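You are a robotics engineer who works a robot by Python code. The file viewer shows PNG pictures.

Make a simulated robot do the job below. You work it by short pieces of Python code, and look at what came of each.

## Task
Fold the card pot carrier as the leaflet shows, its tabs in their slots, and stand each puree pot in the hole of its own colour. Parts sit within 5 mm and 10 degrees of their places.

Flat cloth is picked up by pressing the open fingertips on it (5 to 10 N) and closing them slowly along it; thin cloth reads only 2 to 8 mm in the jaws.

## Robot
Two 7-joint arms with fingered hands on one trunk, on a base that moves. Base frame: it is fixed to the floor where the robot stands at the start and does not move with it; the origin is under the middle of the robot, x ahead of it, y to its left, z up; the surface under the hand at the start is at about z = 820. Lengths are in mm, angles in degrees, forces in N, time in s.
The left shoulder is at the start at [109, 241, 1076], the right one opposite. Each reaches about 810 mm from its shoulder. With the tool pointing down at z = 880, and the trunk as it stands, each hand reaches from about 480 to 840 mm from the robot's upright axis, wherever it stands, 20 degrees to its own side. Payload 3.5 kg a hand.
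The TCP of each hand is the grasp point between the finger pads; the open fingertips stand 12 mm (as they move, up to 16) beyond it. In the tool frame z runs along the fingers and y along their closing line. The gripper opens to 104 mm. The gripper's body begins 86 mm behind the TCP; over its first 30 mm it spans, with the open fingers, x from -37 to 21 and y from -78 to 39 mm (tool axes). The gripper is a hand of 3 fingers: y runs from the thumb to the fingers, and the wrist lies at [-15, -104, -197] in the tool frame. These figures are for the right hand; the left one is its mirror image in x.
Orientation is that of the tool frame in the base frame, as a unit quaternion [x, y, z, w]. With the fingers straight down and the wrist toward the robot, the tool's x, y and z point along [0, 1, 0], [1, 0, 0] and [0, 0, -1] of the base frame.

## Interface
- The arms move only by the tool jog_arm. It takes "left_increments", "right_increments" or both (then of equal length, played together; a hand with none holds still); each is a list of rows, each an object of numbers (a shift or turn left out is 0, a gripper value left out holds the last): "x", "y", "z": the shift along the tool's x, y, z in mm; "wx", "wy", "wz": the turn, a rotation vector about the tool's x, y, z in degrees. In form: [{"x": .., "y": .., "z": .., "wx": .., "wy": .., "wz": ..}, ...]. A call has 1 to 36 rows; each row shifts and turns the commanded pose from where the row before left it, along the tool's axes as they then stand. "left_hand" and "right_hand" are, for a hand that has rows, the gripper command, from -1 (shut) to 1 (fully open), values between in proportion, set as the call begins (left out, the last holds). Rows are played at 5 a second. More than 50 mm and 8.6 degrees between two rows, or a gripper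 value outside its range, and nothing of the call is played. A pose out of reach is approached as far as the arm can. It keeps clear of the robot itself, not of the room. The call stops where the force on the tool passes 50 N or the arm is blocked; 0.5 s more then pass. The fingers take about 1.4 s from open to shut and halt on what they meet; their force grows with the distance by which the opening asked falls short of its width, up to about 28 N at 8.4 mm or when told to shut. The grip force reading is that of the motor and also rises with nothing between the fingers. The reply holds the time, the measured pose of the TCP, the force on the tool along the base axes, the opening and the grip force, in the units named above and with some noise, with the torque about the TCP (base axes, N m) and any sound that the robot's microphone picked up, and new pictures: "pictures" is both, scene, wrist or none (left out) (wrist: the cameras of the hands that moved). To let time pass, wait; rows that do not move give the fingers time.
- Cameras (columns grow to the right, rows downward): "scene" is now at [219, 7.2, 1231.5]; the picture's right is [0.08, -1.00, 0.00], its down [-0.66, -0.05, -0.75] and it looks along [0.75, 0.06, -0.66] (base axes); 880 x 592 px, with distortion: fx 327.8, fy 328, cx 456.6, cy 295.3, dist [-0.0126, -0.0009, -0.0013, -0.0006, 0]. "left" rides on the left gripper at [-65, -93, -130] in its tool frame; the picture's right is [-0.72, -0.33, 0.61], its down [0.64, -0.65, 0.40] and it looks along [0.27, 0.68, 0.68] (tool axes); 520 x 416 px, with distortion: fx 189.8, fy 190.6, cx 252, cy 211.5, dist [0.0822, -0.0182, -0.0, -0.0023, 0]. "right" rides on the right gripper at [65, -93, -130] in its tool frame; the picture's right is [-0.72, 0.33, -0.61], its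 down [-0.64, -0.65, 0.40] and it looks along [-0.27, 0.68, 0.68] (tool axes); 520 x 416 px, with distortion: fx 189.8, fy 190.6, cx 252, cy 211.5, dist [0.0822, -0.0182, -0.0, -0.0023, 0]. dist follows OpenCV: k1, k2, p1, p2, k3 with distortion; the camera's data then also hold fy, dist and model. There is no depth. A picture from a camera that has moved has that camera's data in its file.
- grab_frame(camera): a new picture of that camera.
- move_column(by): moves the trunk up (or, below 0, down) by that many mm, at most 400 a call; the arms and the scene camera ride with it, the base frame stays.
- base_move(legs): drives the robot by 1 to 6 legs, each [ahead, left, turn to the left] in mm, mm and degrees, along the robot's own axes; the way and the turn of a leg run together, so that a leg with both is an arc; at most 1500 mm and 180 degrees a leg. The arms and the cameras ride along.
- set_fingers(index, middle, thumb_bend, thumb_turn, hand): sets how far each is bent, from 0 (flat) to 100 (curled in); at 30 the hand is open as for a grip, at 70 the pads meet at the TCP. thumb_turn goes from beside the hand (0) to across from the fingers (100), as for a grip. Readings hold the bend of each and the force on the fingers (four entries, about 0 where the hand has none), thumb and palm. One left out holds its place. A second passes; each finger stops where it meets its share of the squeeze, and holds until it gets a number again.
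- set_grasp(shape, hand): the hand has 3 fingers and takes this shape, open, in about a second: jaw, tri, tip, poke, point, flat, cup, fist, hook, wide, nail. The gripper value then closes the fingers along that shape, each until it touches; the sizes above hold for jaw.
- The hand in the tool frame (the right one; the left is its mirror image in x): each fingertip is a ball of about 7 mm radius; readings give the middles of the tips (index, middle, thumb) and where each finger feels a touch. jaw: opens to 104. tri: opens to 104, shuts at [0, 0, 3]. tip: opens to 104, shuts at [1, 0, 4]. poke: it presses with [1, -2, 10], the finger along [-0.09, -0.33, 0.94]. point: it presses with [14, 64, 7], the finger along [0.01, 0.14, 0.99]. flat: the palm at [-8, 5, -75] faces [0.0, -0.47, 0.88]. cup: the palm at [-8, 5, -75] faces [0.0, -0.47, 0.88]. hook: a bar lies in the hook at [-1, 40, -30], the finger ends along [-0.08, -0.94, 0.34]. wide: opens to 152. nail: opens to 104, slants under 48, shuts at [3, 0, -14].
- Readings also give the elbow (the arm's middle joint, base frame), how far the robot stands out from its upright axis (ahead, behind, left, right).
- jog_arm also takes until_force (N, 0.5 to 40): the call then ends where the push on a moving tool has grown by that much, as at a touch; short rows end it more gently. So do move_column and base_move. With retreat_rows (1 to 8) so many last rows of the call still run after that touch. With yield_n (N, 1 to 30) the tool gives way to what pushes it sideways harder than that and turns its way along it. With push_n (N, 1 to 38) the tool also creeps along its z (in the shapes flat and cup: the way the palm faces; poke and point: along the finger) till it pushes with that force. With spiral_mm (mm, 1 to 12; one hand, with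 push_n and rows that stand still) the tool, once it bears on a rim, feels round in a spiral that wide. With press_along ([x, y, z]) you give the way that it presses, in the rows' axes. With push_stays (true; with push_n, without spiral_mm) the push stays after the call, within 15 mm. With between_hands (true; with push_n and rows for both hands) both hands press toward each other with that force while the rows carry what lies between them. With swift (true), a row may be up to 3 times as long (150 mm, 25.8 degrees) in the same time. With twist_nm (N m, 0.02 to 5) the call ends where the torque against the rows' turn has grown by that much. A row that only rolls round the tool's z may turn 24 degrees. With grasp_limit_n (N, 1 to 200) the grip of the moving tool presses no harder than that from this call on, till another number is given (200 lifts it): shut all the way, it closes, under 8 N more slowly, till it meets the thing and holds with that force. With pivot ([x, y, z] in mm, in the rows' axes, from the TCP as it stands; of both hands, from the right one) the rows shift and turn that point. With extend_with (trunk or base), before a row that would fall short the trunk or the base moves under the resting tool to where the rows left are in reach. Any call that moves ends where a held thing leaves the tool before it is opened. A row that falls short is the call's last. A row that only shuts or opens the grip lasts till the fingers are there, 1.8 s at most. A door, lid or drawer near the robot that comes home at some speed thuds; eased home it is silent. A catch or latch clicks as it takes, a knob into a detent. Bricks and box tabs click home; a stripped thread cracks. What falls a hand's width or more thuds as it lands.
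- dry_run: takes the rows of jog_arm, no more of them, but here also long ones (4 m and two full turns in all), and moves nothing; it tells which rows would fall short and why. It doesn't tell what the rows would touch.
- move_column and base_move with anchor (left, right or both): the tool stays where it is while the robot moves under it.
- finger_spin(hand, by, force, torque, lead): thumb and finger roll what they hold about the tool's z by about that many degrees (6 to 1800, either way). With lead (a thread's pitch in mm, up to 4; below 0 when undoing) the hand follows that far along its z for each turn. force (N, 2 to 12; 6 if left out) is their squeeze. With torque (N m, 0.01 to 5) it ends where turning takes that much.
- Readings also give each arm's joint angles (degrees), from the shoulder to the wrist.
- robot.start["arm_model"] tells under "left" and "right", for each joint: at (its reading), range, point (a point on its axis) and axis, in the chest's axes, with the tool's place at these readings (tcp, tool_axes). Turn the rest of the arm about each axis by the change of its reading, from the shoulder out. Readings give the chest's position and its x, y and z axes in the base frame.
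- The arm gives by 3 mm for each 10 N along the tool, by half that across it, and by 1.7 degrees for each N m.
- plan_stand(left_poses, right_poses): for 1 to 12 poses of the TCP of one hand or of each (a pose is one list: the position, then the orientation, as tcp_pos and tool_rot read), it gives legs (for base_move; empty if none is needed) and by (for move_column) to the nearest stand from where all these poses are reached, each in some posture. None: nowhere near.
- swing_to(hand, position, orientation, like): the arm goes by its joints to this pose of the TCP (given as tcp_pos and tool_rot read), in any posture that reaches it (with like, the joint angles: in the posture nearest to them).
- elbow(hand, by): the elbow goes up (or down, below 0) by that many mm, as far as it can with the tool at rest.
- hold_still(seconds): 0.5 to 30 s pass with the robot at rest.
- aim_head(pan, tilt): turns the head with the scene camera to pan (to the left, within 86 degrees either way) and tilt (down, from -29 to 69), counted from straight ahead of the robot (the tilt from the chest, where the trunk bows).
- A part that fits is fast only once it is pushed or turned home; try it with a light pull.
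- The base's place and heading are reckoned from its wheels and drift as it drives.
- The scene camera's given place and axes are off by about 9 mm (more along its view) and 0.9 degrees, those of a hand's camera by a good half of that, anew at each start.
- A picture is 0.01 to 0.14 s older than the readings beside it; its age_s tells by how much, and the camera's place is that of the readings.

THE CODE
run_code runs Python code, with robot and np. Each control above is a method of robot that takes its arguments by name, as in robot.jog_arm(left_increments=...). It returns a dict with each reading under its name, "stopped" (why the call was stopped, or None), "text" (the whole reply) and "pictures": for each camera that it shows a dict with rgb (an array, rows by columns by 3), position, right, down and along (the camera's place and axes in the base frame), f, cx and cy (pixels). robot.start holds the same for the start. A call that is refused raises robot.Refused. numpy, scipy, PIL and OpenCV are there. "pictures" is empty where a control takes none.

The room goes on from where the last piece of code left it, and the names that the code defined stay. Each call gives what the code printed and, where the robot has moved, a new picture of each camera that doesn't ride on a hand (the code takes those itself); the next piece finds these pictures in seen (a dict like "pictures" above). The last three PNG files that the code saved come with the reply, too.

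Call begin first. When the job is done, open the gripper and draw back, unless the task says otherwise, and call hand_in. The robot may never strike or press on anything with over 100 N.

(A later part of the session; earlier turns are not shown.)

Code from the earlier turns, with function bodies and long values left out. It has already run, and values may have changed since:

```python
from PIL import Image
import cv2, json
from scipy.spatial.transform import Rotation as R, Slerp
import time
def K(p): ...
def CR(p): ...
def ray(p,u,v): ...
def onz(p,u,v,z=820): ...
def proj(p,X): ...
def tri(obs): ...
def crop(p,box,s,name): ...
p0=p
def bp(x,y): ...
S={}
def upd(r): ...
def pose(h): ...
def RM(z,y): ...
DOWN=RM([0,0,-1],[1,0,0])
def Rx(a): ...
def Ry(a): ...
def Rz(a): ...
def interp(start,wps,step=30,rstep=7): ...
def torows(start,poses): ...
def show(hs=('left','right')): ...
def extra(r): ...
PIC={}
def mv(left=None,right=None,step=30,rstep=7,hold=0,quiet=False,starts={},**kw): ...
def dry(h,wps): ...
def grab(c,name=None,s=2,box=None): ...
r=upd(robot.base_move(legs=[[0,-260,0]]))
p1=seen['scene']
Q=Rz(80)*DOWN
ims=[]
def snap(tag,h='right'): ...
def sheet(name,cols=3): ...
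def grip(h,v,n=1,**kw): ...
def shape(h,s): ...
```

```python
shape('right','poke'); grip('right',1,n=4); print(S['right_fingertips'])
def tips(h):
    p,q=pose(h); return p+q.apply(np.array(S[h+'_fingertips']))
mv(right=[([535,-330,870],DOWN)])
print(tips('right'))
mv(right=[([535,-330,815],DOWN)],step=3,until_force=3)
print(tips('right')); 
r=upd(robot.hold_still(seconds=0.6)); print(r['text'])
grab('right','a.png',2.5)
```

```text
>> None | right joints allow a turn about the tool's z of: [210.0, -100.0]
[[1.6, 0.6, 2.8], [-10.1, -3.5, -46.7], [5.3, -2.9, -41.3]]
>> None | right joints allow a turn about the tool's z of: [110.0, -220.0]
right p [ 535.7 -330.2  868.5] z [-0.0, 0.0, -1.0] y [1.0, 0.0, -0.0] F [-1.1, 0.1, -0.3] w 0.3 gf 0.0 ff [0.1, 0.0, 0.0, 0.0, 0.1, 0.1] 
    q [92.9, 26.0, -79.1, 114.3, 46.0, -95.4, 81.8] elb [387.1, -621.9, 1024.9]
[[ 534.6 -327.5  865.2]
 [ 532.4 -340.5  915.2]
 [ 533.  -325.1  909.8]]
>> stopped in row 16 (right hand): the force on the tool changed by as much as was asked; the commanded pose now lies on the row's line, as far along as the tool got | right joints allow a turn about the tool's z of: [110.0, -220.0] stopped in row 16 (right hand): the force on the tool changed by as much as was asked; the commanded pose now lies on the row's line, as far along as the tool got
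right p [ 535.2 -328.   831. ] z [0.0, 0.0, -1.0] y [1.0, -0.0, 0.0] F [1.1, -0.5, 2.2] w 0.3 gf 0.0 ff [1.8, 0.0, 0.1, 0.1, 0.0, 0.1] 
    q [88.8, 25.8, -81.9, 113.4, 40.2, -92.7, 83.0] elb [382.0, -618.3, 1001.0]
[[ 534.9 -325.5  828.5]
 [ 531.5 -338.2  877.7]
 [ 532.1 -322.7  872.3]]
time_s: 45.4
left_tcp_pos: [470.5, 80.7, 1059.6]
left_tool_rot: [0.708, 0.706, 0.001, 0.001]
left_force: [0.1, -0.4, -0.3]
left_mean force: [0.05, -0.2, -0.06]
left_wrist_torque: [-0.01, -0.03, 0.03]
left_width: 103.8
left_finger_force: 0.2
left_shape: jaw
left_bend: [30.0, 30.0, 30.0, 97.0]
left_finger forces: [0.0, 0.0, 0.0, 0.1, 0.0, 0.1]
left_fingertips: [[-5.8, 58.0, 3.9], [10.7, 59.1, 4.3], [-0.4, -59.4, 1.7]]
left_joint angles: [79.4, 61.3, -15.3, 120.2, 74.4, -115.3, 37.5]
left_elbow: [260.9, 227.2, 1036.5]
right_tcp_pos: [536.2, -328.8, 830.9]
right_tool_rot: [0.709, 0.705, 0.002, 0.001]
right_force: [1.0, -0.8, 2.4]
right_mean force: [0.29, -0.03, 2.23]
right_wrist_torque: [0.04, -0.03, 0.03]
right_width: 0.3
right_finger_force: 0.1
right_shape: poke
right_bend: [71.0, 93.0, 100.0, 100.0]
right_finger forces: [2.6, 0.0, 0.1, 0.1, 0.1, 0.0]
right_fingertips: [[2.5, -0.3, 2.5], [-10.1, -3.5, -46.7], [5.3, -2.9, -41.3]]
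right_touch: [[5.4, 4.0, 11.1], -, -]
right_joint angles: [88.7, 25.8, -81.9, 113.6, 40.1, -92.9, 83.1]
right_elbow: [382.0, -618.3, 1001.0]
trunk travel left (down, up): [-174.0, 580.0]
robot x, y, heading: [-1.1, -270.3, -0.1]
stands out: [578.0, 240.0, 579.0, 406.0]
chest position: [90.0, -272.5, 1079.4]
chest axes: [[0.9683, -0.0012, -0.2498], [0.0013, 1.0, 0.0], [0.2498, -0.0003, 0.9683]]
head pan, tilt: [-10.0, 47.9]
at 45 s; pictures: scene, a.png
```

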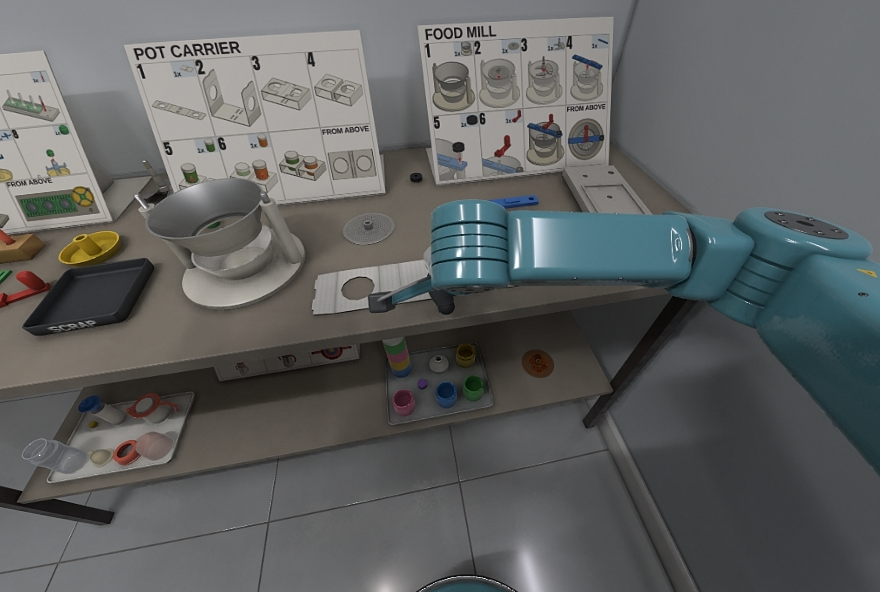

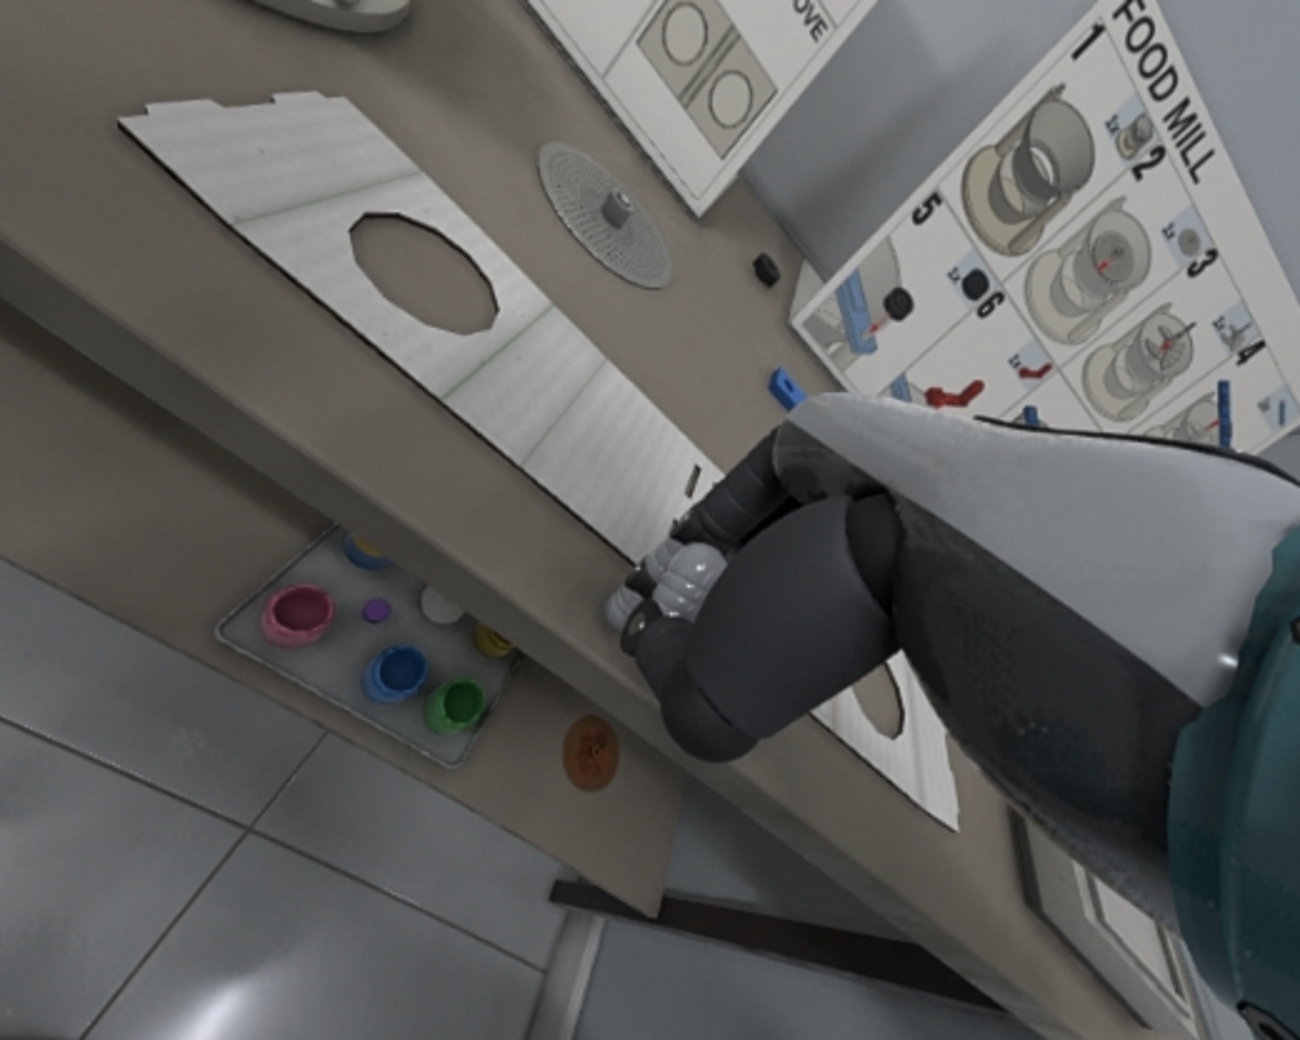

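```python
VIEWS=[('right',PIC['right']),('scene',p1)]
mv(right=[([540,-340,900],DOWN)],quiet=True)
def view(h,P,Q):
    mv(**{h:[(P,Q)]},quiet=True); time.sleep(0.3); VIEWS.append((h,grab(h))); show(h)
view('right',[580,-400,890],DOWN)
view('right',[640,-420,900],Rz(-35)*DOWN)
view('right',[600,-520,890],Rz(10)*Ry(-15)*DOWN)
view('right',[650,-450,900],Rz(40)*DOWN)
view('right',[660,-380,930],Rz(70)*DOWN)
view('right',[620,-400,960],Rz(30)*Ry(-35)*DOWN)
view('right',[600,-480,960],Rx(25)*Ry(-20)*DOWN)
Image.fromarray(np.vstack([np.hstack([v[1]['rgb'] for v in VIEWS if v[0]=='right'][i:i+4]) for i in (0,4)])).save('a.png')
```

```text
>> None | right joints allow a turn about the tool's z of: [130.0, -210.0]
>> None | right joints allow a turn about the tool's z of: [140.0, -150.0]
right p [ 578.7 -402.6  893. ] z [0.01, 0.01, -1.0] y [1.0, -0.0, 0.01] F [-0.4, 0.1, 0.0] w 0.3 gf 0.0 ff [0.0, 0.0, 0.0, 0.0, 0.0, 0.0] 
    q [93.7, 36.4, -73.9, 110.7, 50.0, -89.2, 69.3] elb [363.1, -668.9, 1030.9]
>> None | right joints allow a turn about the tool's z of: [60.0, -140.0]
right p [ 641.3 -417.6  898.2] z [-0.0, 0.0, -1.0] y [0.82, -0.58, -0.0] F [0.1, -0.4, -0.3] w 0.3 gf 0.1 ff [0.0, 0.1, 0.0, 0.0, 0.0, 0.0] 
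    q [96.9, 21.9, -75.1, 86.4, 44.3, -103.9, 89.3] elb [396.3, -599.7, 1046.5]
>> None | right joints allow a turn about the tool's z of: [130.0, -200.0]
right p [ 603.  -520.3  888.8] z [0.25, 0.04, -0.97] y [0.95, 0.17, 0.26] F [-0.2, -0.6, -0.2] w 0.3 gf 0.0 ff [0.0, 0.1, 0.0, 0.0, 0.1, 0.0] 
    q [87.9, 62.3, -74.6, 117.1, 44.1, -58.2, 53.3] elb [269.2, -766.7, 1034.8]
>> None | right joints allow a turn about the tool's z of: [140.0, -60.0]
right p [ 648.8 -449.2  901.5] z [0.0, 0.0, -1.0] y [0.77, 0.64, 0.0] F [-0.9, 0.0, -0.3] w 0.3 gf 0.0 ff [0.0, 0.1, 0.1, 0.1, 0.1, 0.1] 
    q [99.0, 41.1, -76.7, 83.5, 83.8, -62.1, 1.6] elb [352.7, -688.9, 1058.7]
>> None | right joints allow a turn about the tool's z of: [150.0, -20.0]
right p [ 659.9 -379.1  929.9] z [-0.0, 0.0, -1.0] y [0.34, 0.94, 0.0] F [1.2, -0.4, 0.3] w 0.3 gf 0.1 ff [0.0, 0.1, 0.0, 0.0, 0.0, 0.0] 
    q [100.9, 23.6, -70.4, 59.0, 99.7, -73.9, -37.2] elb [394.1, -605.9, 1068.4]
>> None | right joints allow a turn about the tool's z of: [130.0, -20.0]
right p [ 620.7 -400.4  959.9] z [0.5, 0.29, -0.82] y [0.71, 0.41, 0.58] F [-1.0, 0.0, -0.7] w 0.3 gf 0.0 ff [0.1, 0.0, 0.0, 0.0, 0.0, 0.0] 
    q [81.3, 53.0, -64.0, 118.2, 35.0, -43.0, 47.3] elb [298.3, -738.1, 1004.4]
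>> None | right joints allow a turn about the tool's z of: [110.0, -40.0]
right p [ 600.  -481.2  960.7] z [0.34, 0.39, -0.85] y [0.94, -0.15, 0.31] F [0.6, -0.9, 0.0] w 0.3 gf 0.0 ff [0.1, 0.1, 0.1, 0.0, 0.0, 0.0] 
    q [77.8, 61.3, -54.9, 122.8, 44.0, -61.2, 76.1] elb [265.1, -766.1, 1019.1]
at 57 s; pictures: scene
```

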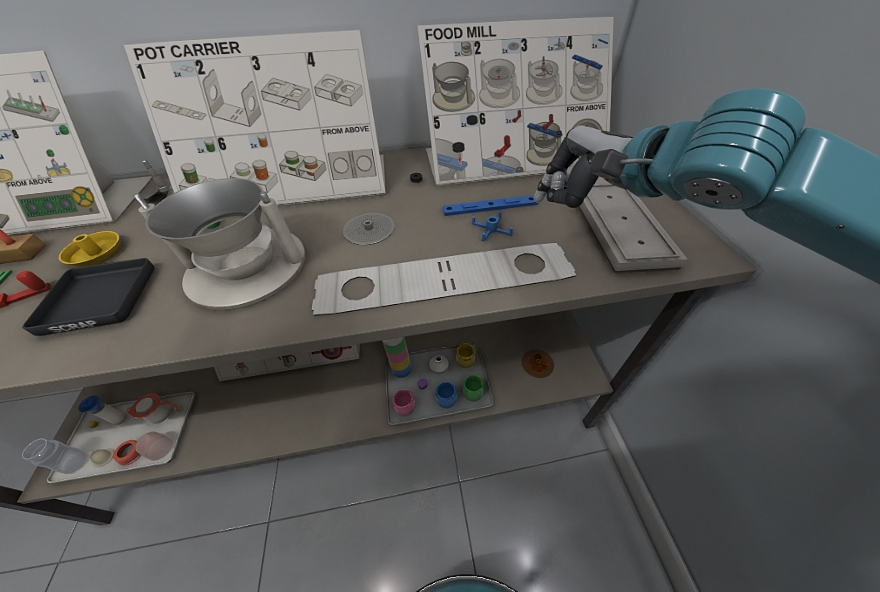

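```python
mv(right=[([600,-480,980],DOWN)])
shape('left','poke')
mv(left=[([500,-60,1050],DOWN),([540,-230,1000],DOWN)])
view('left',[570,-260,920],DOWN)
view('left',[600,-290,890],Rz(-35)*DOWN)
view('left',[630,-250,920],Rz(-60)*DOWN)
view('left',[600,-260,950],Rz(-30)*Ry(-30)*DOWN)
view('left',[560,-250,930],Rz(-10)*Ry(-20)*DOWN)
Image.fromarray(np.vstack([np.hstack([v[1]['rgb'] for v in VIEWS if v[0]=='left'][i:i+3]) for i in (0,2)])).save('b.png')
Image.open('a.png').resize((1872,749)).save('c.png')
```

```text
>> None | right joints allow a turn about the tool's z of: [130.0, -120.0]
right p [ 599.8 -480.6  979.5] z [0.01, 0.0, -1.0] y [1.0, -0.0, 0.01] F [0.1, -0.4, -0.4] w 0.3 gf 0.0 ff [0.1, 0.0, 0.1, 0.0, 0.0, 0.0] 
    q [98.1, 43.7, -62.1, 105.4, 59.7, -93.0, 53.3] elb [343.5, -702.3, 1064.9]
>> None | left joints allow a turn about the tool's z of: [150.0, -110.0]
left p [ 540.6 -230.3  998.9] z [0.0, 0.0, -1.0] y [1.0, -0.0, -0.0] F [-0.6, -0.9, 1.2] w 0.0 gf 0.1 ff [0.1, 0.0, 0.0, 0.0, 0.1, 0.1] 
    q [111.3, 20.6, -74.0, 106.0, 63.8, -101.3, 78.7] elb [397.5, 48.0, 1117.6]
>> None | left joints allow a turn about the tool's z of: [140.0, -100.0]
left p [ 568.9 -259.   923.9] z [0.0, 0.0, -1.0] y [1.0, 0.0, 0.0] F [0.4, -0.3, -0.3] w 0.0 gf 0.1 ff [0.0, 0.0, 0.0, 0.1, 0.0, 0.1] 
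    q [104.1, 16.2, -81.1, 100.1, 54.4, -93.5, 79.9] elb [405.9, 22.0, 1078.9]
>> None | left joints allow a turn about the tool's z of: [80.0, -110.0]
left p [ 601.2 -290.   889.3] z [-0.0, -0.01, -1.0] y [0.82, -0.57, 0.0] F [-0.2, 0.3, -0.5] w 0.0 gf 0.2 ff [0.0, 0.1, 0.0, 0.0, 0.0, 0.1] 
    q [99.1, 17.9, -80.8, 88.7, 62.9, -66.9, 38.6] elb [402.2, 32.2, 1052.0]
>> None | left joints allow a turn about the tool's z of: [40.0, -140.0]
left p [ 629.2 -248.7  918. ] z [-0.0, 0.01, -1.0] y [0.5, -0.86, -0.01] F [-0.4, 0.1, 0.4] w 0.0 gf 0.1 ff [0.0, 0.1, 0.0, 0.0, 0.1, 0.0] 
    q [99.5, 20.3, -73.4, 74.4, 86.0, -66.5, -7.9] elb [402.1, 48.3, 1057.8]
>> None | left joints allow a turn about the tool's z of: [40.0, -70.0]
left p [ 599.4 -262.4  950.1] z [0.44, -0.25, -0.86] y [0.75, -0.43, 0.5] F [-0.3, 0.0, 0.4] w 0.0 gf 0.0 ff [0.1, 0.1, 0.0, 0.0, 0.0, 0.0] 
    q [87.7, 32.8, -71.8, 116.3, 27.3, -61.4, 58.0] elb [370.2, 109.5, 1003.8]
>> None | left joints allow a turn about the tool's z of: [230.0, -100.0]
left p [ 560.2 -249.8  931.4] z [0.33, -0.06, -0.94] y [0.93, -0.16, 0.34] F [-1.5, -0.3, -0.7] w 0.0 gf 0.1 ff [0.1, 0.1, 0.0, 0.0, 0.0, 0.1] 
    q [89.3, 23.3, -73.1, 120.1, 26.5, -94.0, 73.2] elb [389.5, 63.6, 1008.9]
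at 70 s; pictures: scene, b.png, c.png
```

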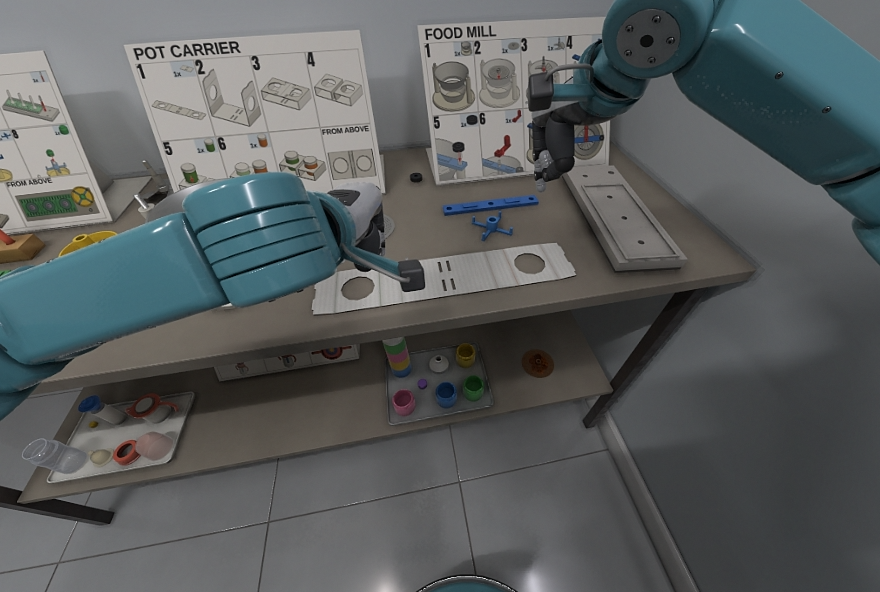

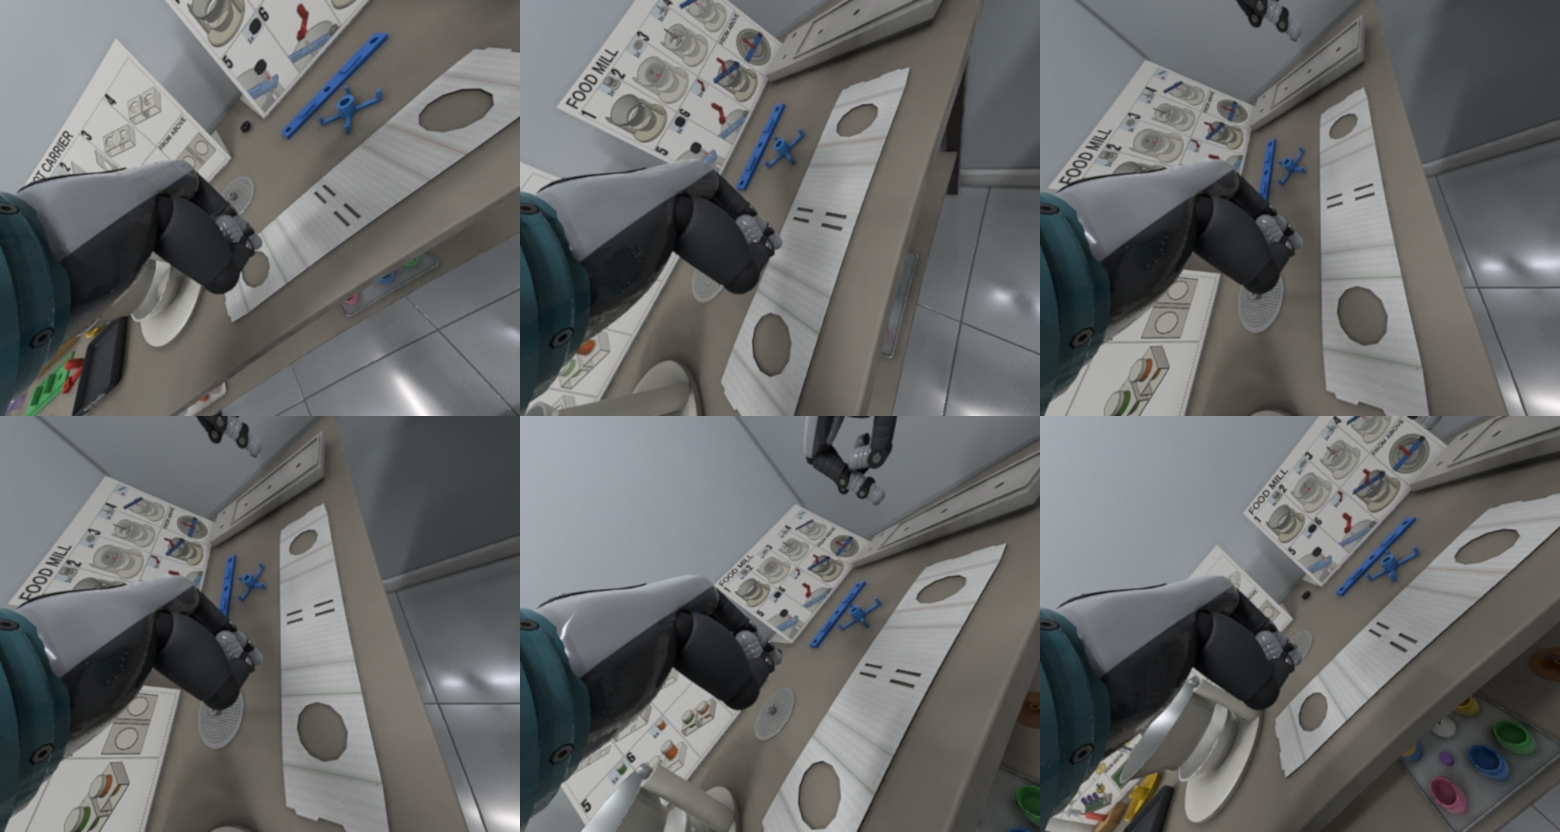

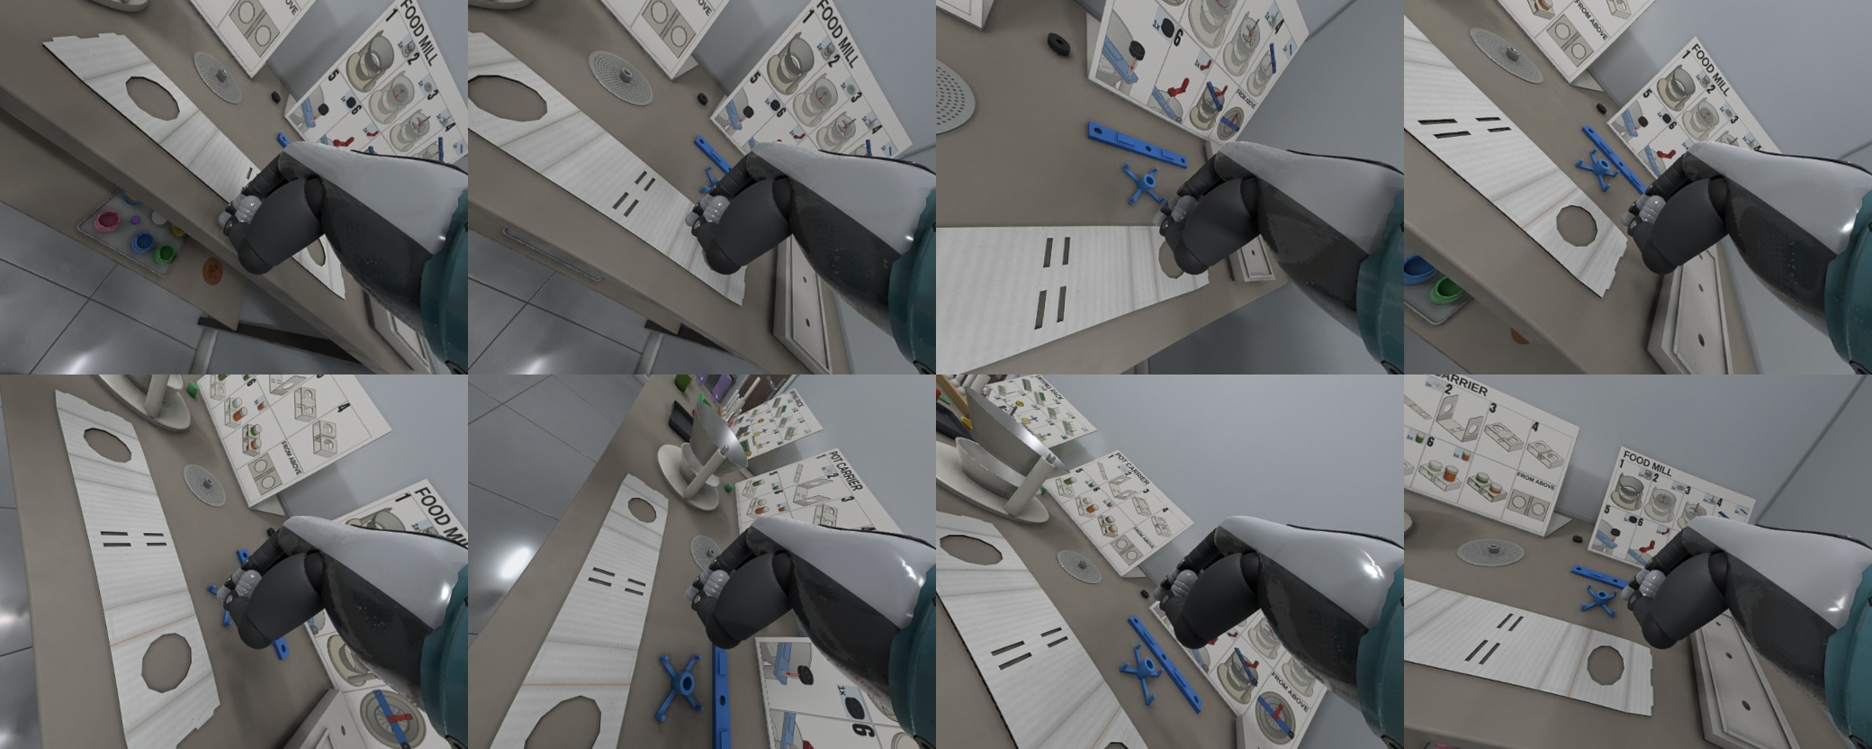

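```python
def rect(p,x0,x1,y0,y1,z=822.5,s=2):
    # image: right = -y, down = -x
    xs=np.arange(x1,x0,-1/s);ys=np.arange(y1,y0,-1/s)
    X,Y=np.meshgrid(xs,ys,indexing='ij');P=np.stack([X.ravel(),Y.ravel(),np.full(X.size,z)],1)
    c=(P-np.array(p['position']))@CR(p).T
    uv=fproj(p,c);bad=(c[:,2]<1)|((c[:,0]**2+c[:,1]**2)/c[:,2]**2>3.3)
    uv[bad]=-10
    return cv2.remap(p['rgb'],uv[:,0].reshape(X.shape).astype('f4'),uv[:,1].reshape(X.shape).astype('f4'),cv2.INTER_CUBIC)
def fproj(p,c):
    x=c[:,0]/c[:,2];y=c[:,1]/c[:,2];k1,k2,q1,q2,k3=p['dist'];r2=x*x+y*y;f=1+k1*r2+k2*r2*r2+k3*r2**3
    return np.stack([p['f']*(x*f+2*q1*x*y+q2*(r2+2*x*x))+p['cx'],p.get('fy',p['f'])*(y*f+q1*(r2+2*y*y)+2*q2*x*y)+p['cy']],1)
RS=[rect(v[1],550,680,-600,-110,s=2) for v in VIEWS]
for i,a in enumerate(RS): cv2.putText(a,f'{i} {VIEWS[i][0]}',(5,20),0,0.7,(255,255,0),2)
print(len(RS))
Image.fromarray(np.hstack([np.vstack(RS[:7]),np.vstack(RS[7:14])])).save('a.png')
```

```text
14
at 70 s; pictures: a.png
```

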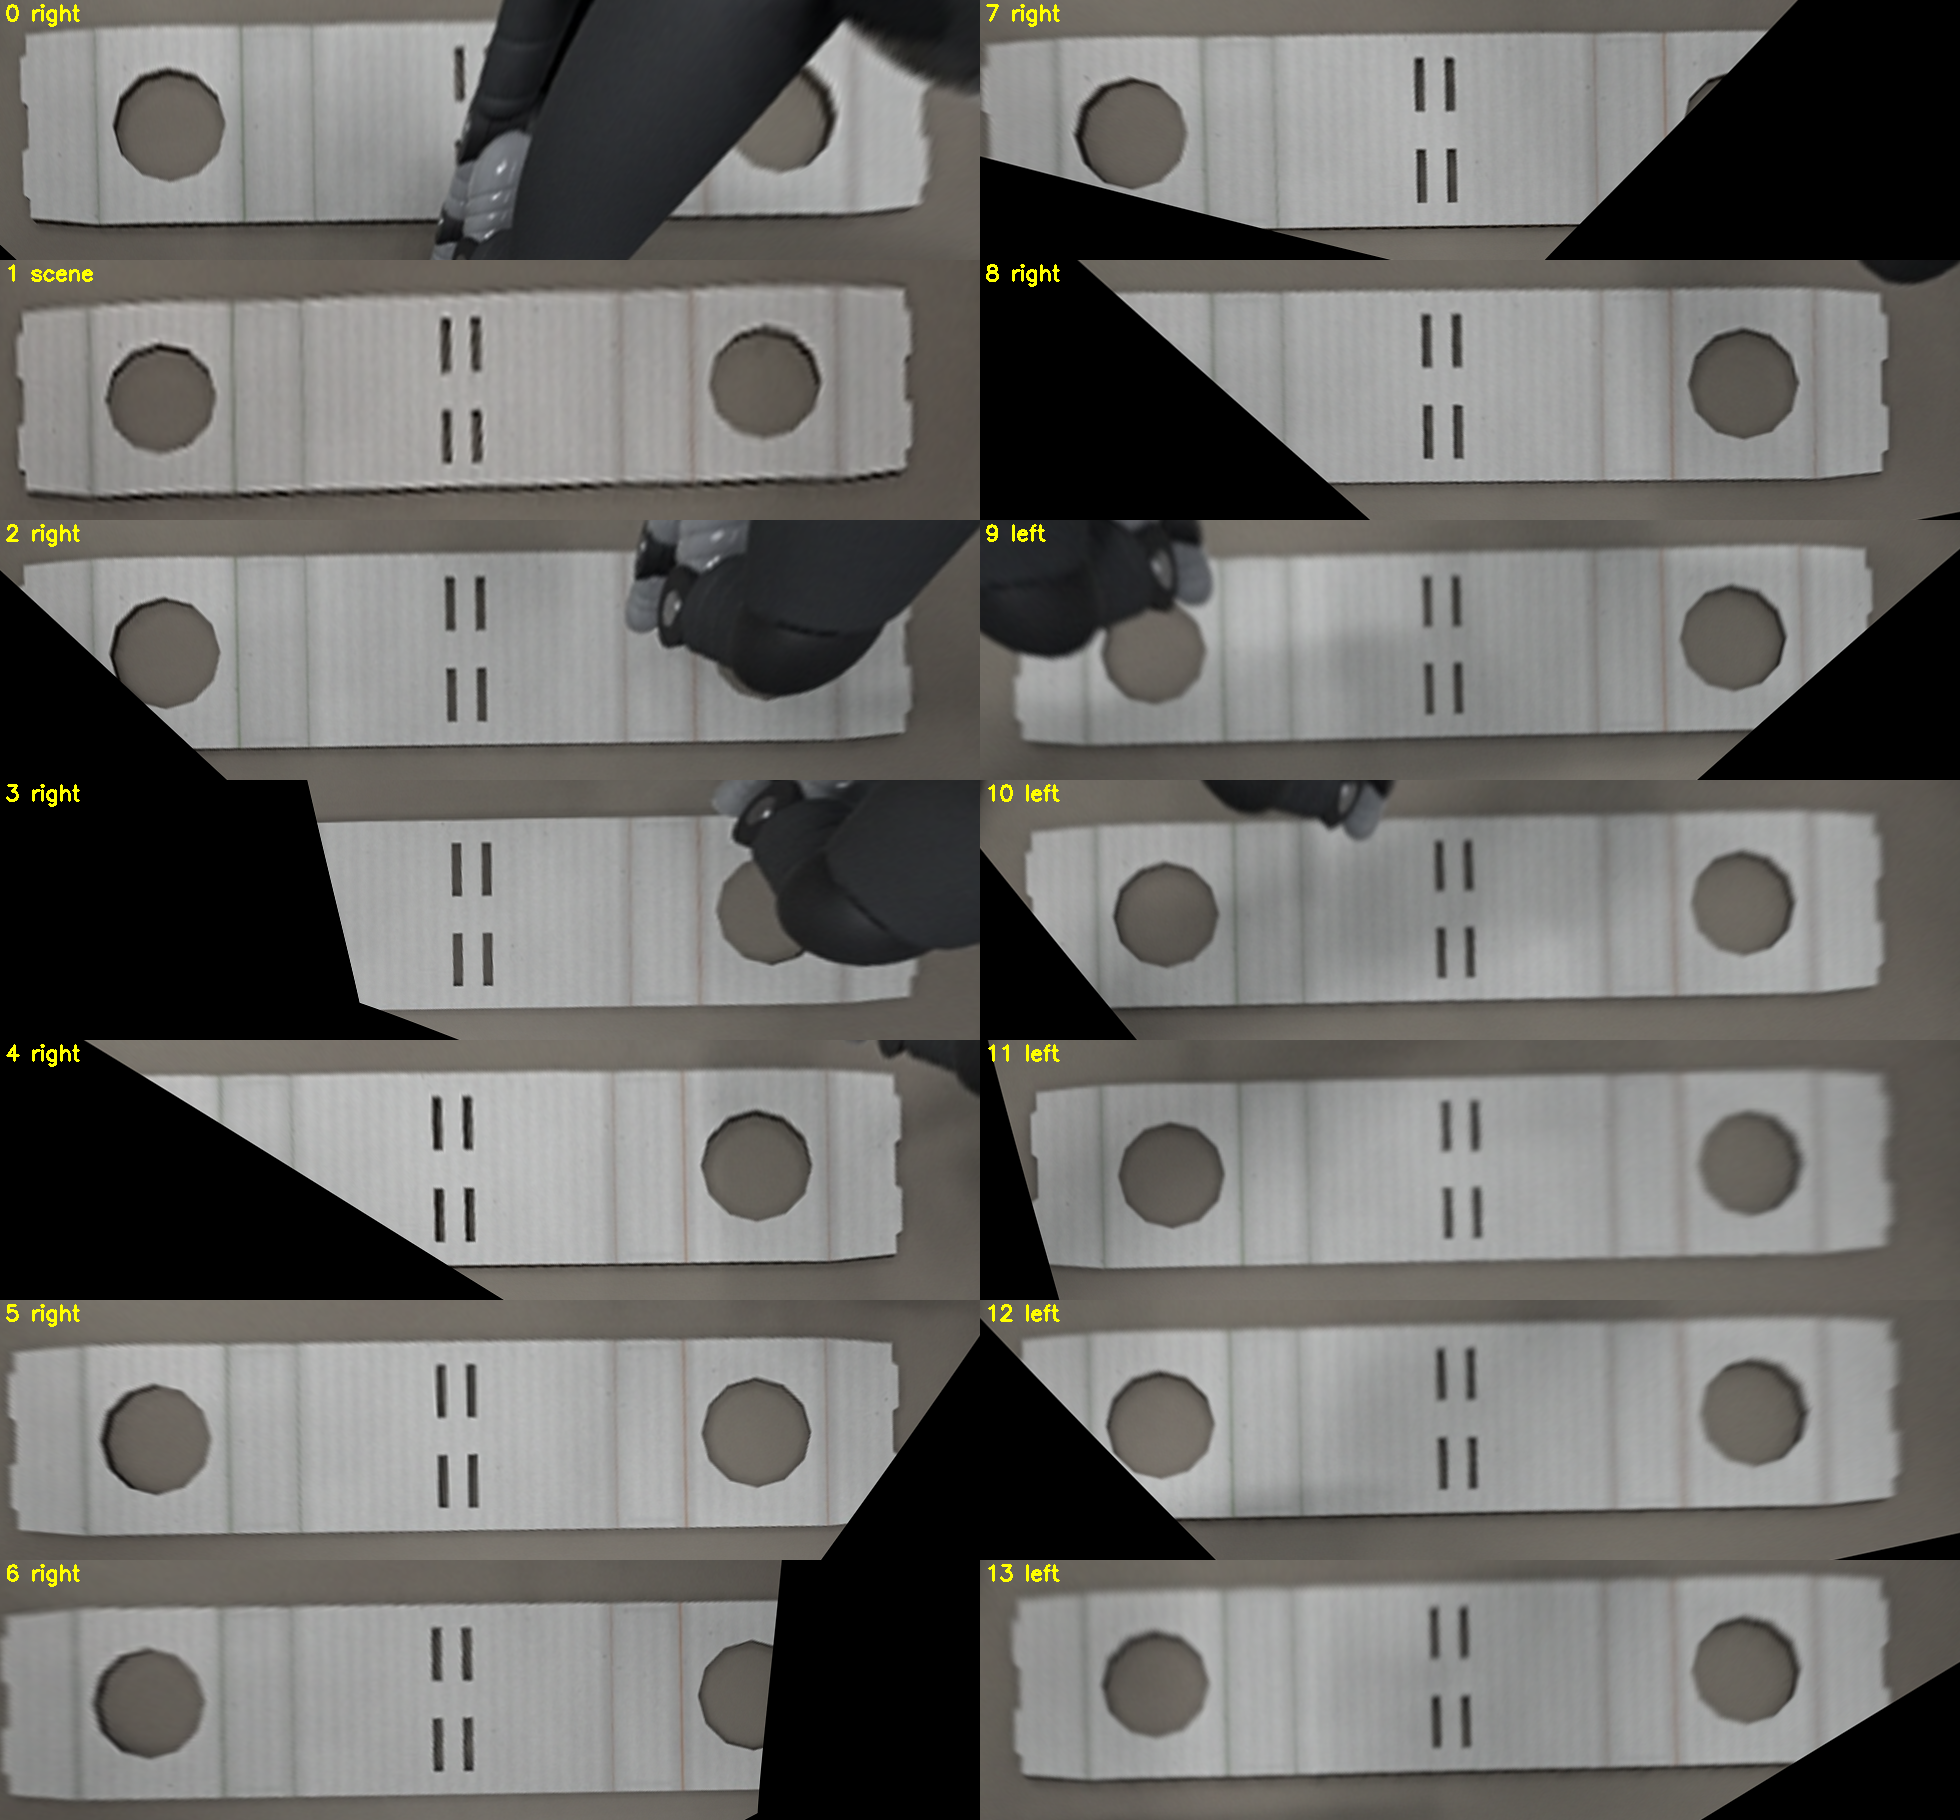

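```python
from scipy.optimize import least_squares
OBS=[] # (view, key, u, v)
nom={'sLf':(636,-342),'sRf':(636,-357),'sLn':(591,-342.5),'sRn':(591,-358),'hL':(613,-195),'hR':(617,-495)}
okh={0:'L',1:'LR',2:'',3:'',4:'R',5:'LR',6:'L',7:'L',8:'R',9:'R',10:'LR',11:'LR',12:'LR',13:'LR'}
for i,(c,p) in enumerate(VIEWS):
    a=rect(p,550,680,-600,-110,s=4); g=cv2.cvtColor(a,cv2.COLOR_RGB2GRAY).astype('f4')
    bg=cv2.morphologyEx(cv2.GaussianBlur(g,(0,0),2),cv2.MORPH_CLOSE,np.ones((41,41)))
    m=(g<bg*0.75).astype('u1'); n,lab,st,ce=cv2.connectedComponentsWithStats(m)
    W=lambda cx,cy:(680-cy/4,-110-cx/4)
    sl=[W(*ce[k]) for k in range(1,n) if 90<st[k,3]<125 and 10<st[k,2]<34 and abs(W(*ce[k])[1]+350)<25]
    found={}
    if len(sl)==4:
        sl=sorted(sl,key=lambda t:-t[0]);f=sorted(sl[:2],key=lambda t:-t[1]);nn=sorted(sl[2:],key=lambda t:-t[1])
        found.update(sLf=f[0],sRf=f[1],sLn=nn[0],sRn=nn[1])
    for sd in okh[i]:
        x,y=nom['h'+sd];cx,cy=int((-110-y)*4),int((680-x)*4)
        sub=g[cy-160:cy+160,cx-170:cx+170]; thr=(np.median(sub[130:190,140:200])+np.percentile(sub,70))/2
        n,lab,st,ce=cv2.connectedComponentsWithStats((sub<thr).astype('u1'));k=lab[160,170]
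        found['h'+sd]=W(ce[k][0]+cx-170,ce[k][1]+cy-160)
        #print(i,sd,st[k])
        if st[k,2]>245 or st[k,3]>245: del found['h'+sd]
    for k,(x,y) in found.items(): OBS.append((i,k,*proj(p,[x,y,822.5])[0]))
    print(i,list(found))
sift=cv2.SIFT_create(contrastThreshold=0.02)
FE=[]
for c,p in VIEWS:
    g=cv2.resize(cv2.cvtColor(p['rgb'],cv2.COLOR_RGB2GRAY),None,fx=2,fy=2,interpolation=cv2.INTER_CUBIC)
    k,d=sift.detectAndCompute(g,None);FE.append((np.array([q.pt for q in k])/2-0.25,d))
MM=[]
bf=cv2.BFMatcher()
for i in range(len(VIEWS)):
  for j in range(i+1,len(VIEWS)):
    for m,n in bf.knnMatch(FE[i][1],FE[j][1],k=2):
        if m.distance<0.7*n.distance:
            a=FE[i][0][m.queryIdx];b=FE[j][0][m.trainIdx]
            if VIEWS[i][0]==VIEWS[j][0] and np.linalg.norm(a-b)<4: continue
            X,e=tri([(VIEWS[i][1],*a),(VIEWS[j][1],*b)])
            if e[0]<10 and 700<X[0]<1050 and 800<X[2]<1120: MM.append((i,j,a,b))
print(len(MM))
```

```text
0 ['hL']
1 ['sLf', 'sRf', 'sLn', 'sRn', 'hL', 'hR']
2 ['sLf', 'sRf', 'sLn', 'sRn']
3 ['sLf', 'sRf', 'sLn', 'sRn']
4 ['sLf', 'sRf', 'sLn', 'sRn', 'hR']
5 ['sLf', 'sRf', 'sLn', 'sRn', 'hL', 'hR']
6 ['sLf', 'sRf', 'sLn', 'sRn', 'hL']
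7 ['sLf', 'sRf', 'sLn', 'sRn', 'hL']
8 ['sLf', 'sRf', 'sLn', 'sRn', 'hR']
9 ['sLf', 'sRf', 'sLn', 'sRn', 'hR']
10 ['sLf', 'sRf', 'sLn', 'sRn', 'hL', 'hR']
11 ['sLf', 'sRf', 'sLn', 'sRn', 'hL', 'hR']
12 ['sLf', 'sRf', 'sLn', 'sRn', 'hL', 'hR']
13 ['sLf', 'sRf', 'sLn', 'sRn', 'hL', 'hR']
5797
at 70 s; pictures: none, as the robot has not moved
```

```python
def corr(p,c6):
    M=CR(p); q=dict(p); q['position']=np.array(p['position'])+M.T@c6[:3]
    M2=R.from_rotvec(np.radians(c6[3:6])).as_matrix()@M
    q['right'],q['down'],q['along']=M2; return q
def nrm(p,uv):
    n=cv2.undistortPointsIter(np.array(uv,float).reshape(-1,1,2),K(p),np.array(p['dist'],float),None,None,(3,50,1e-8))[:,0]
    d=np.c_[n,np.ones(len(n))];return d/np.linalg.norm(d,axis=1)[:,None]
def ray(p,u,v): return CR(p).T@nrm(p,[u,v])[0]
cams=['right','left','scene'];keys=list(nom)
oi=np.array([o[0] for o in OBS]);ok=np.array([keys.index(o[1]) for o in OBS]);od=np.array([nrm(VIEWS[o[0]][1],o[2:4])[0] for o in OBS])
mi=np.array([m[0] for m in MM]);mj=np.array([m[1] for m in MM]);ma=np.array([nrm(VIEWS[m[0]][1],m[2])[0] for m in MM]);mb=np.array([nrm(VIEWS[m[1]][1],m[3])[0] for m in MM])
NV=len(VIEWS)
def res(x):
    C=x[:18].reshape(3,6);P=np.c_[x[18:30].reshape(6,2),np.full(6,x[30])];E=x[31:].reshape(NV,6)
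    qs=[corr(p,C[cams.index(c)]+E[i]) for i,(c,p) in enumerate(VIEWS)]
    O=np.array([q['position'] for q in qs]);M=np.array([CR(q) for q in qs])
    d=np.einsum('nij,ni->nj',M[oi],od);v=P[ok]-O[oi];v/=np.linalg.norm(v,axis=1)[:,None]
    r1=(d-v).ravel()*190/0.3
    a=np.einsum('nij,ni->nj',M[mi],ma);b=np.einsum('nij,ni->nj',M[mj],mb);t=O[mj]-O[mi];t/=np.linalg.norm(t,axis=1)[:,None]
    na=np.cross(t,a);nb=np.cross(t,b)
    r2=(na*b).sum(1)/np.sqrt((na**2).sum(1)+(nb**2).sum(1))*190/0.6
    return np.r_[r1,r2,(C/np.array([6,6,6,.8,.8,.8])).ravel(),(x[30]-822.5)/0.7,(E/np.array([.5,.5,.5,.12,.12,.12])).ravel()]
x0=np.r_[np.zeros(18),np.array([nom[k] for k in keys]).ravel(),822.5,np.zeros(NV*6)]
sol=least_squares(res,x0,loss='soft_l1')
x=sol.x;CAL={c:x[i*6:i*6+6] for i,c in enumerate(cams)}
print({c:np.round(v,2).tolist() for c,v in CAL.items()});print(dict(zip(keys,x[18:30].reshape(6,2))),x[30])
rr=res(x);print(np.std(rr[:len(OBS)*3]),np.median(abs(rr[len(OBS)*3:len(OBS)*3+len(MM)])));print(np.round(x[31:].reshape(NV,6),2).tolist())
EV=x[31:].reshape(NV,6)
CV=[corr(p,CAL[c]+EV[i]) for i,(c,p) in enumerate(VIEWS)]
RS=np.array([rect(q,550,680,-600,-110,z=x[30],s=4) for q in CV]).astype('f4')
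sel=RS[[2,3,4,5,6,7,8,10,11,12]];sel[sel.sum(-1)==0]=np.nan
med=np.nan_to_num(np.nanmedian(sel,0)).astype('u1')
for y in range(-600,-109,10): cv2.line(med,(int((-110-y)*4),0),(int((-110-y)*4),16 if y%50 else 30),(255,255,0),1)
for xx in range(550,681,10): cv2.line(med,(0,int((680-xx)*4)),(16 if xx%50 else 30,int((680-xx)*4)),(255,255,0),1)
Image.fromarray(med).save('a.png')
```

```text
{'right': [-1.0, 3.08, -0.04, 0.28, 0.32, 0.43], 'left': [4.12, 5.04, -9.76, -0.4, 0.35, -0.09], 'scene': [9.31, 0.54, 12.8, 0.12, 0.57, -0.17]}
{'sLf': array([ 630.7, -336.3]), 'sRf': array([ 631. , -350.9]), 'sLn': array([ 586.6, -337.1]), 'sRn': array([ 586.9, -351.7]), 'hL': array([ 605.9, -198. ]), 'hR': array([ 611.9, -490.5])} 824.3899576174385
0.3639115995017797 0.16779403143634566
[[-0.46, -0.12, -0.16, 0.08, 0.02, 0.0], [0.04, 0.0, 0.04, 0.0, 0.01, -0.0], [0.26, -0.36, 0.14, 0.05, 0.0, -0.0], [-0.5, 0.01, 0.15, -0.06, -0.07, -0.05], [2.76, -0.14, -0.46, -0.01, 0.05, 0.07], [0.0, -0.42, 0.75, -0.11, -0.11, -0.03], [-0.43, 0.63, 0.18, 0.04, 0.14, -0.03], [0.47, 0.25, -0.64, 0.04, -0.09, -0.01], [-0.06, 0.28, 0.03, -0.04, 0.07, 0.08], [0.11, -0.03, -0.2, -0.01, -0.1, 0.0], [-0.59, -0.25, 0.08, 0.01, 0.07, 0.03], [1.91, 0.32, 0.06, 0.01, 0.21, -0.04], [-0.23, -0.7, 0.0, -0.0, -0.05, 0.04], [0.02, 0.75, 0.0, -0.02, -0.04, -0.03]]
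at 70 s; pictures: a.png
```

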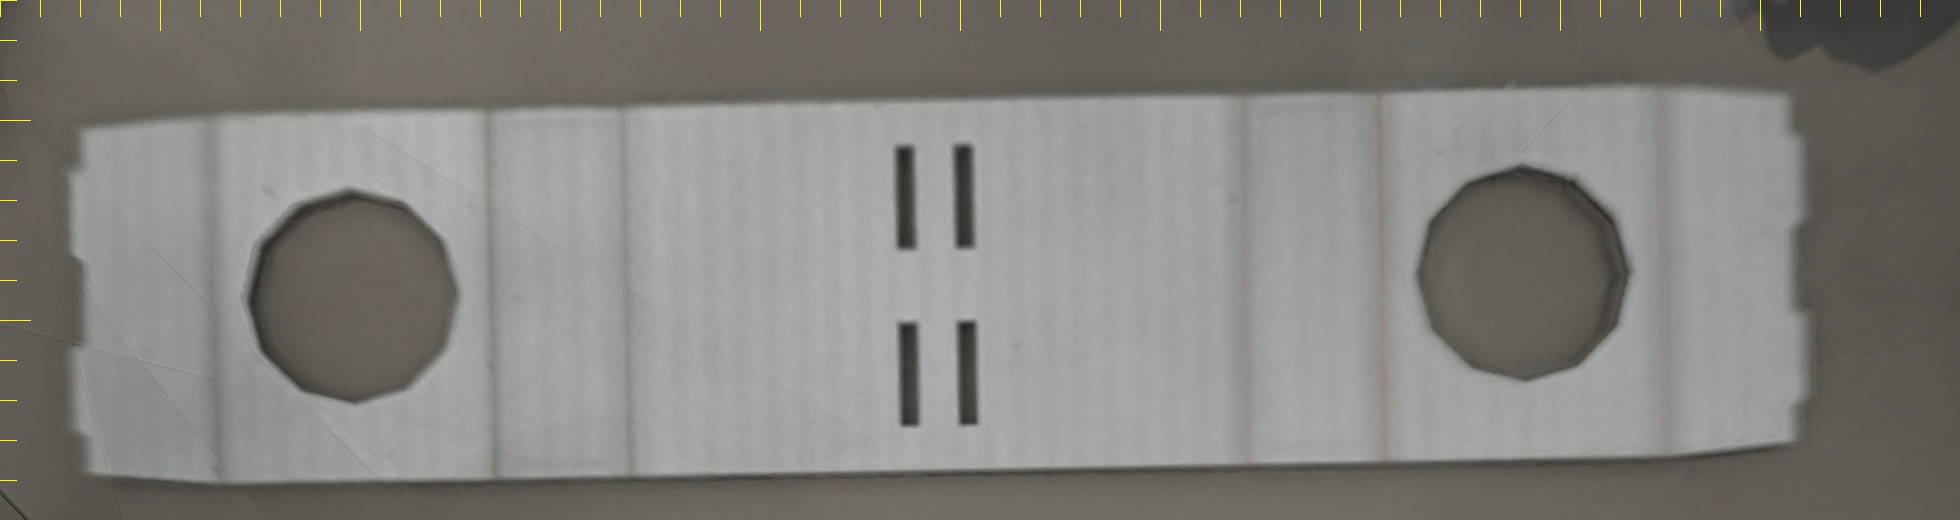

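```python
_grab=grab
def grab(c,name=None,s=2,box=None):
    p=corr(robot.grab_frame(camera=c)['pictures'][c],CAL[c]); PIC[c]=p
    if name: crop(p,box or (0,0,p['rgb'].shape[1],p['rgb'].shape[0]),s,name)
    return p
_extra=extra
def extra(r):
    known=('time_s','left_','right_','trunk travel','robot x','stands out','chest','head pan','right joints allow','left joints allow')
    t=[l for l in r['text'].split('\n') if not l.startswith(known)]
    if t: print('>>',' '.join(t))
def show(hs=('left','right')):
    if isinstance(hs,str): hs=[hs]
    for h in hs:
        p,q=pose(h);M=q.as_matrix()
        print(h,'p',p,'z',np.round(M[:,2],2).tolist(),'y',np.round(M[:,1],2).tolist(),'F',S[h+'_force'],'w',S[h+'_width'],'ff',S[h+'_finger forces'],'q',np.round(S[h+'_joint angles']).astype(int).tolist(),'elb',np.round(S[h+'_elbow']).astype(int).tolist())
def still(t=0.6):
    r=upd(robot.hold_still(seconds=t)); extra(r)
    print('meanF L',r.get('left_mean force'),'R',r.get('right_mean force'),'touch',r.get('left_touch'),r.get('right_touch')); return r
CARD=dict(c=np.array([608.8,-344.1,823.]),a=1.17)
def CP(u,w,h=0):
    # u: to the right (-y), w: ahead (+x), h above the base's top face
    return CARD['c']+Rz(CARD['a']).apply([w,-u,h])
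QL=Rz(-45)*DOWN
grip('left',1,n=3)
mv(left=[(CP(25,0,60),QL)])
mv(left=[(CP(25,0,22),QL)],step=15)
mv(left=[(CP(25,0,0),QL)],step=2,until_force=5)
still()
shape('right','nail'); grip('right',-0.35,n=6)
mv(right=[(CP(146.3,-36.5,60),Rz(1.2)*DOWN)]); print(S['right_fingertips'],tips('right'))
grab('left','a.png');grab('right','b.png')
```

```text
left p [ 608.6 -369.   881.4] z [-0.0, -0.0, -1.0] y [0.71, -0.71, 0.0] F [-0.7, -0.3, 0.1] w 0.0 ff [0.0, 0.0, 0.0, 0.1, 0.1, 0.0] q [94, 2, -73, 72, 61, -68, 22] elb [407, -47, 1029]
left p [ 609.4 -367.9  846.6] z [-0.0, -0.0, -1.0] y [0.71, -0.7, -0.0] F [0.0, -0.2, -0.3] w 0.0 ff [0.0, 0.0, 0.0, 0.1, 0.0, 0.0] q [90, 3, -74, 71, 58, -64, 22] elb [406, -43, 1007]
>> stopped in row 9 (left hand): the force on the tool changed by as much as was asked; the commanded pose now lies on the row's line, as far along as the tool got
left p [ 610.4 -371.6  833.9] z [0.0, -0.0, -1.0] y [0.71, -0.7, 0.0] F [0.2, 1.5, 0.9] w 0.0 ff [1.3, 0.0, 0.0, 0.0, 0.0, 0.1] q [89, 2, -75, 70, 58, -63, 22] elb [404, -49, 1000]
meanF L [-0.11, -0.28, 0.92] R [0.36, -0.25, 0.13] touch [[-5.6, 4.6, 11.4], None, None] None
right p [ 575.2 -490.3  882.3] z [-0.0, -0.0, -1.0] y [1.0, 0.03, -0.0] F [0.7, 0.4, -0.5] w 34.1 ff [0.1, 0.1, 0.0, 0.0, 0.1, 0.1] q [86, 51, -66, 114, 52, -84, 57] elb [311, -728, 1019]
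[[1.8, 23.9, -13.2], [-10.1, -3.5, -46.7], [1.9, -25.0, -15.2]] [[ 599.1 -487.9  895.4]
 [ 572.1 -500.4  929. ]
 [ 550.2 -489.   897.6]]
at 82 s; pictures: scene, a.png, b.png
```

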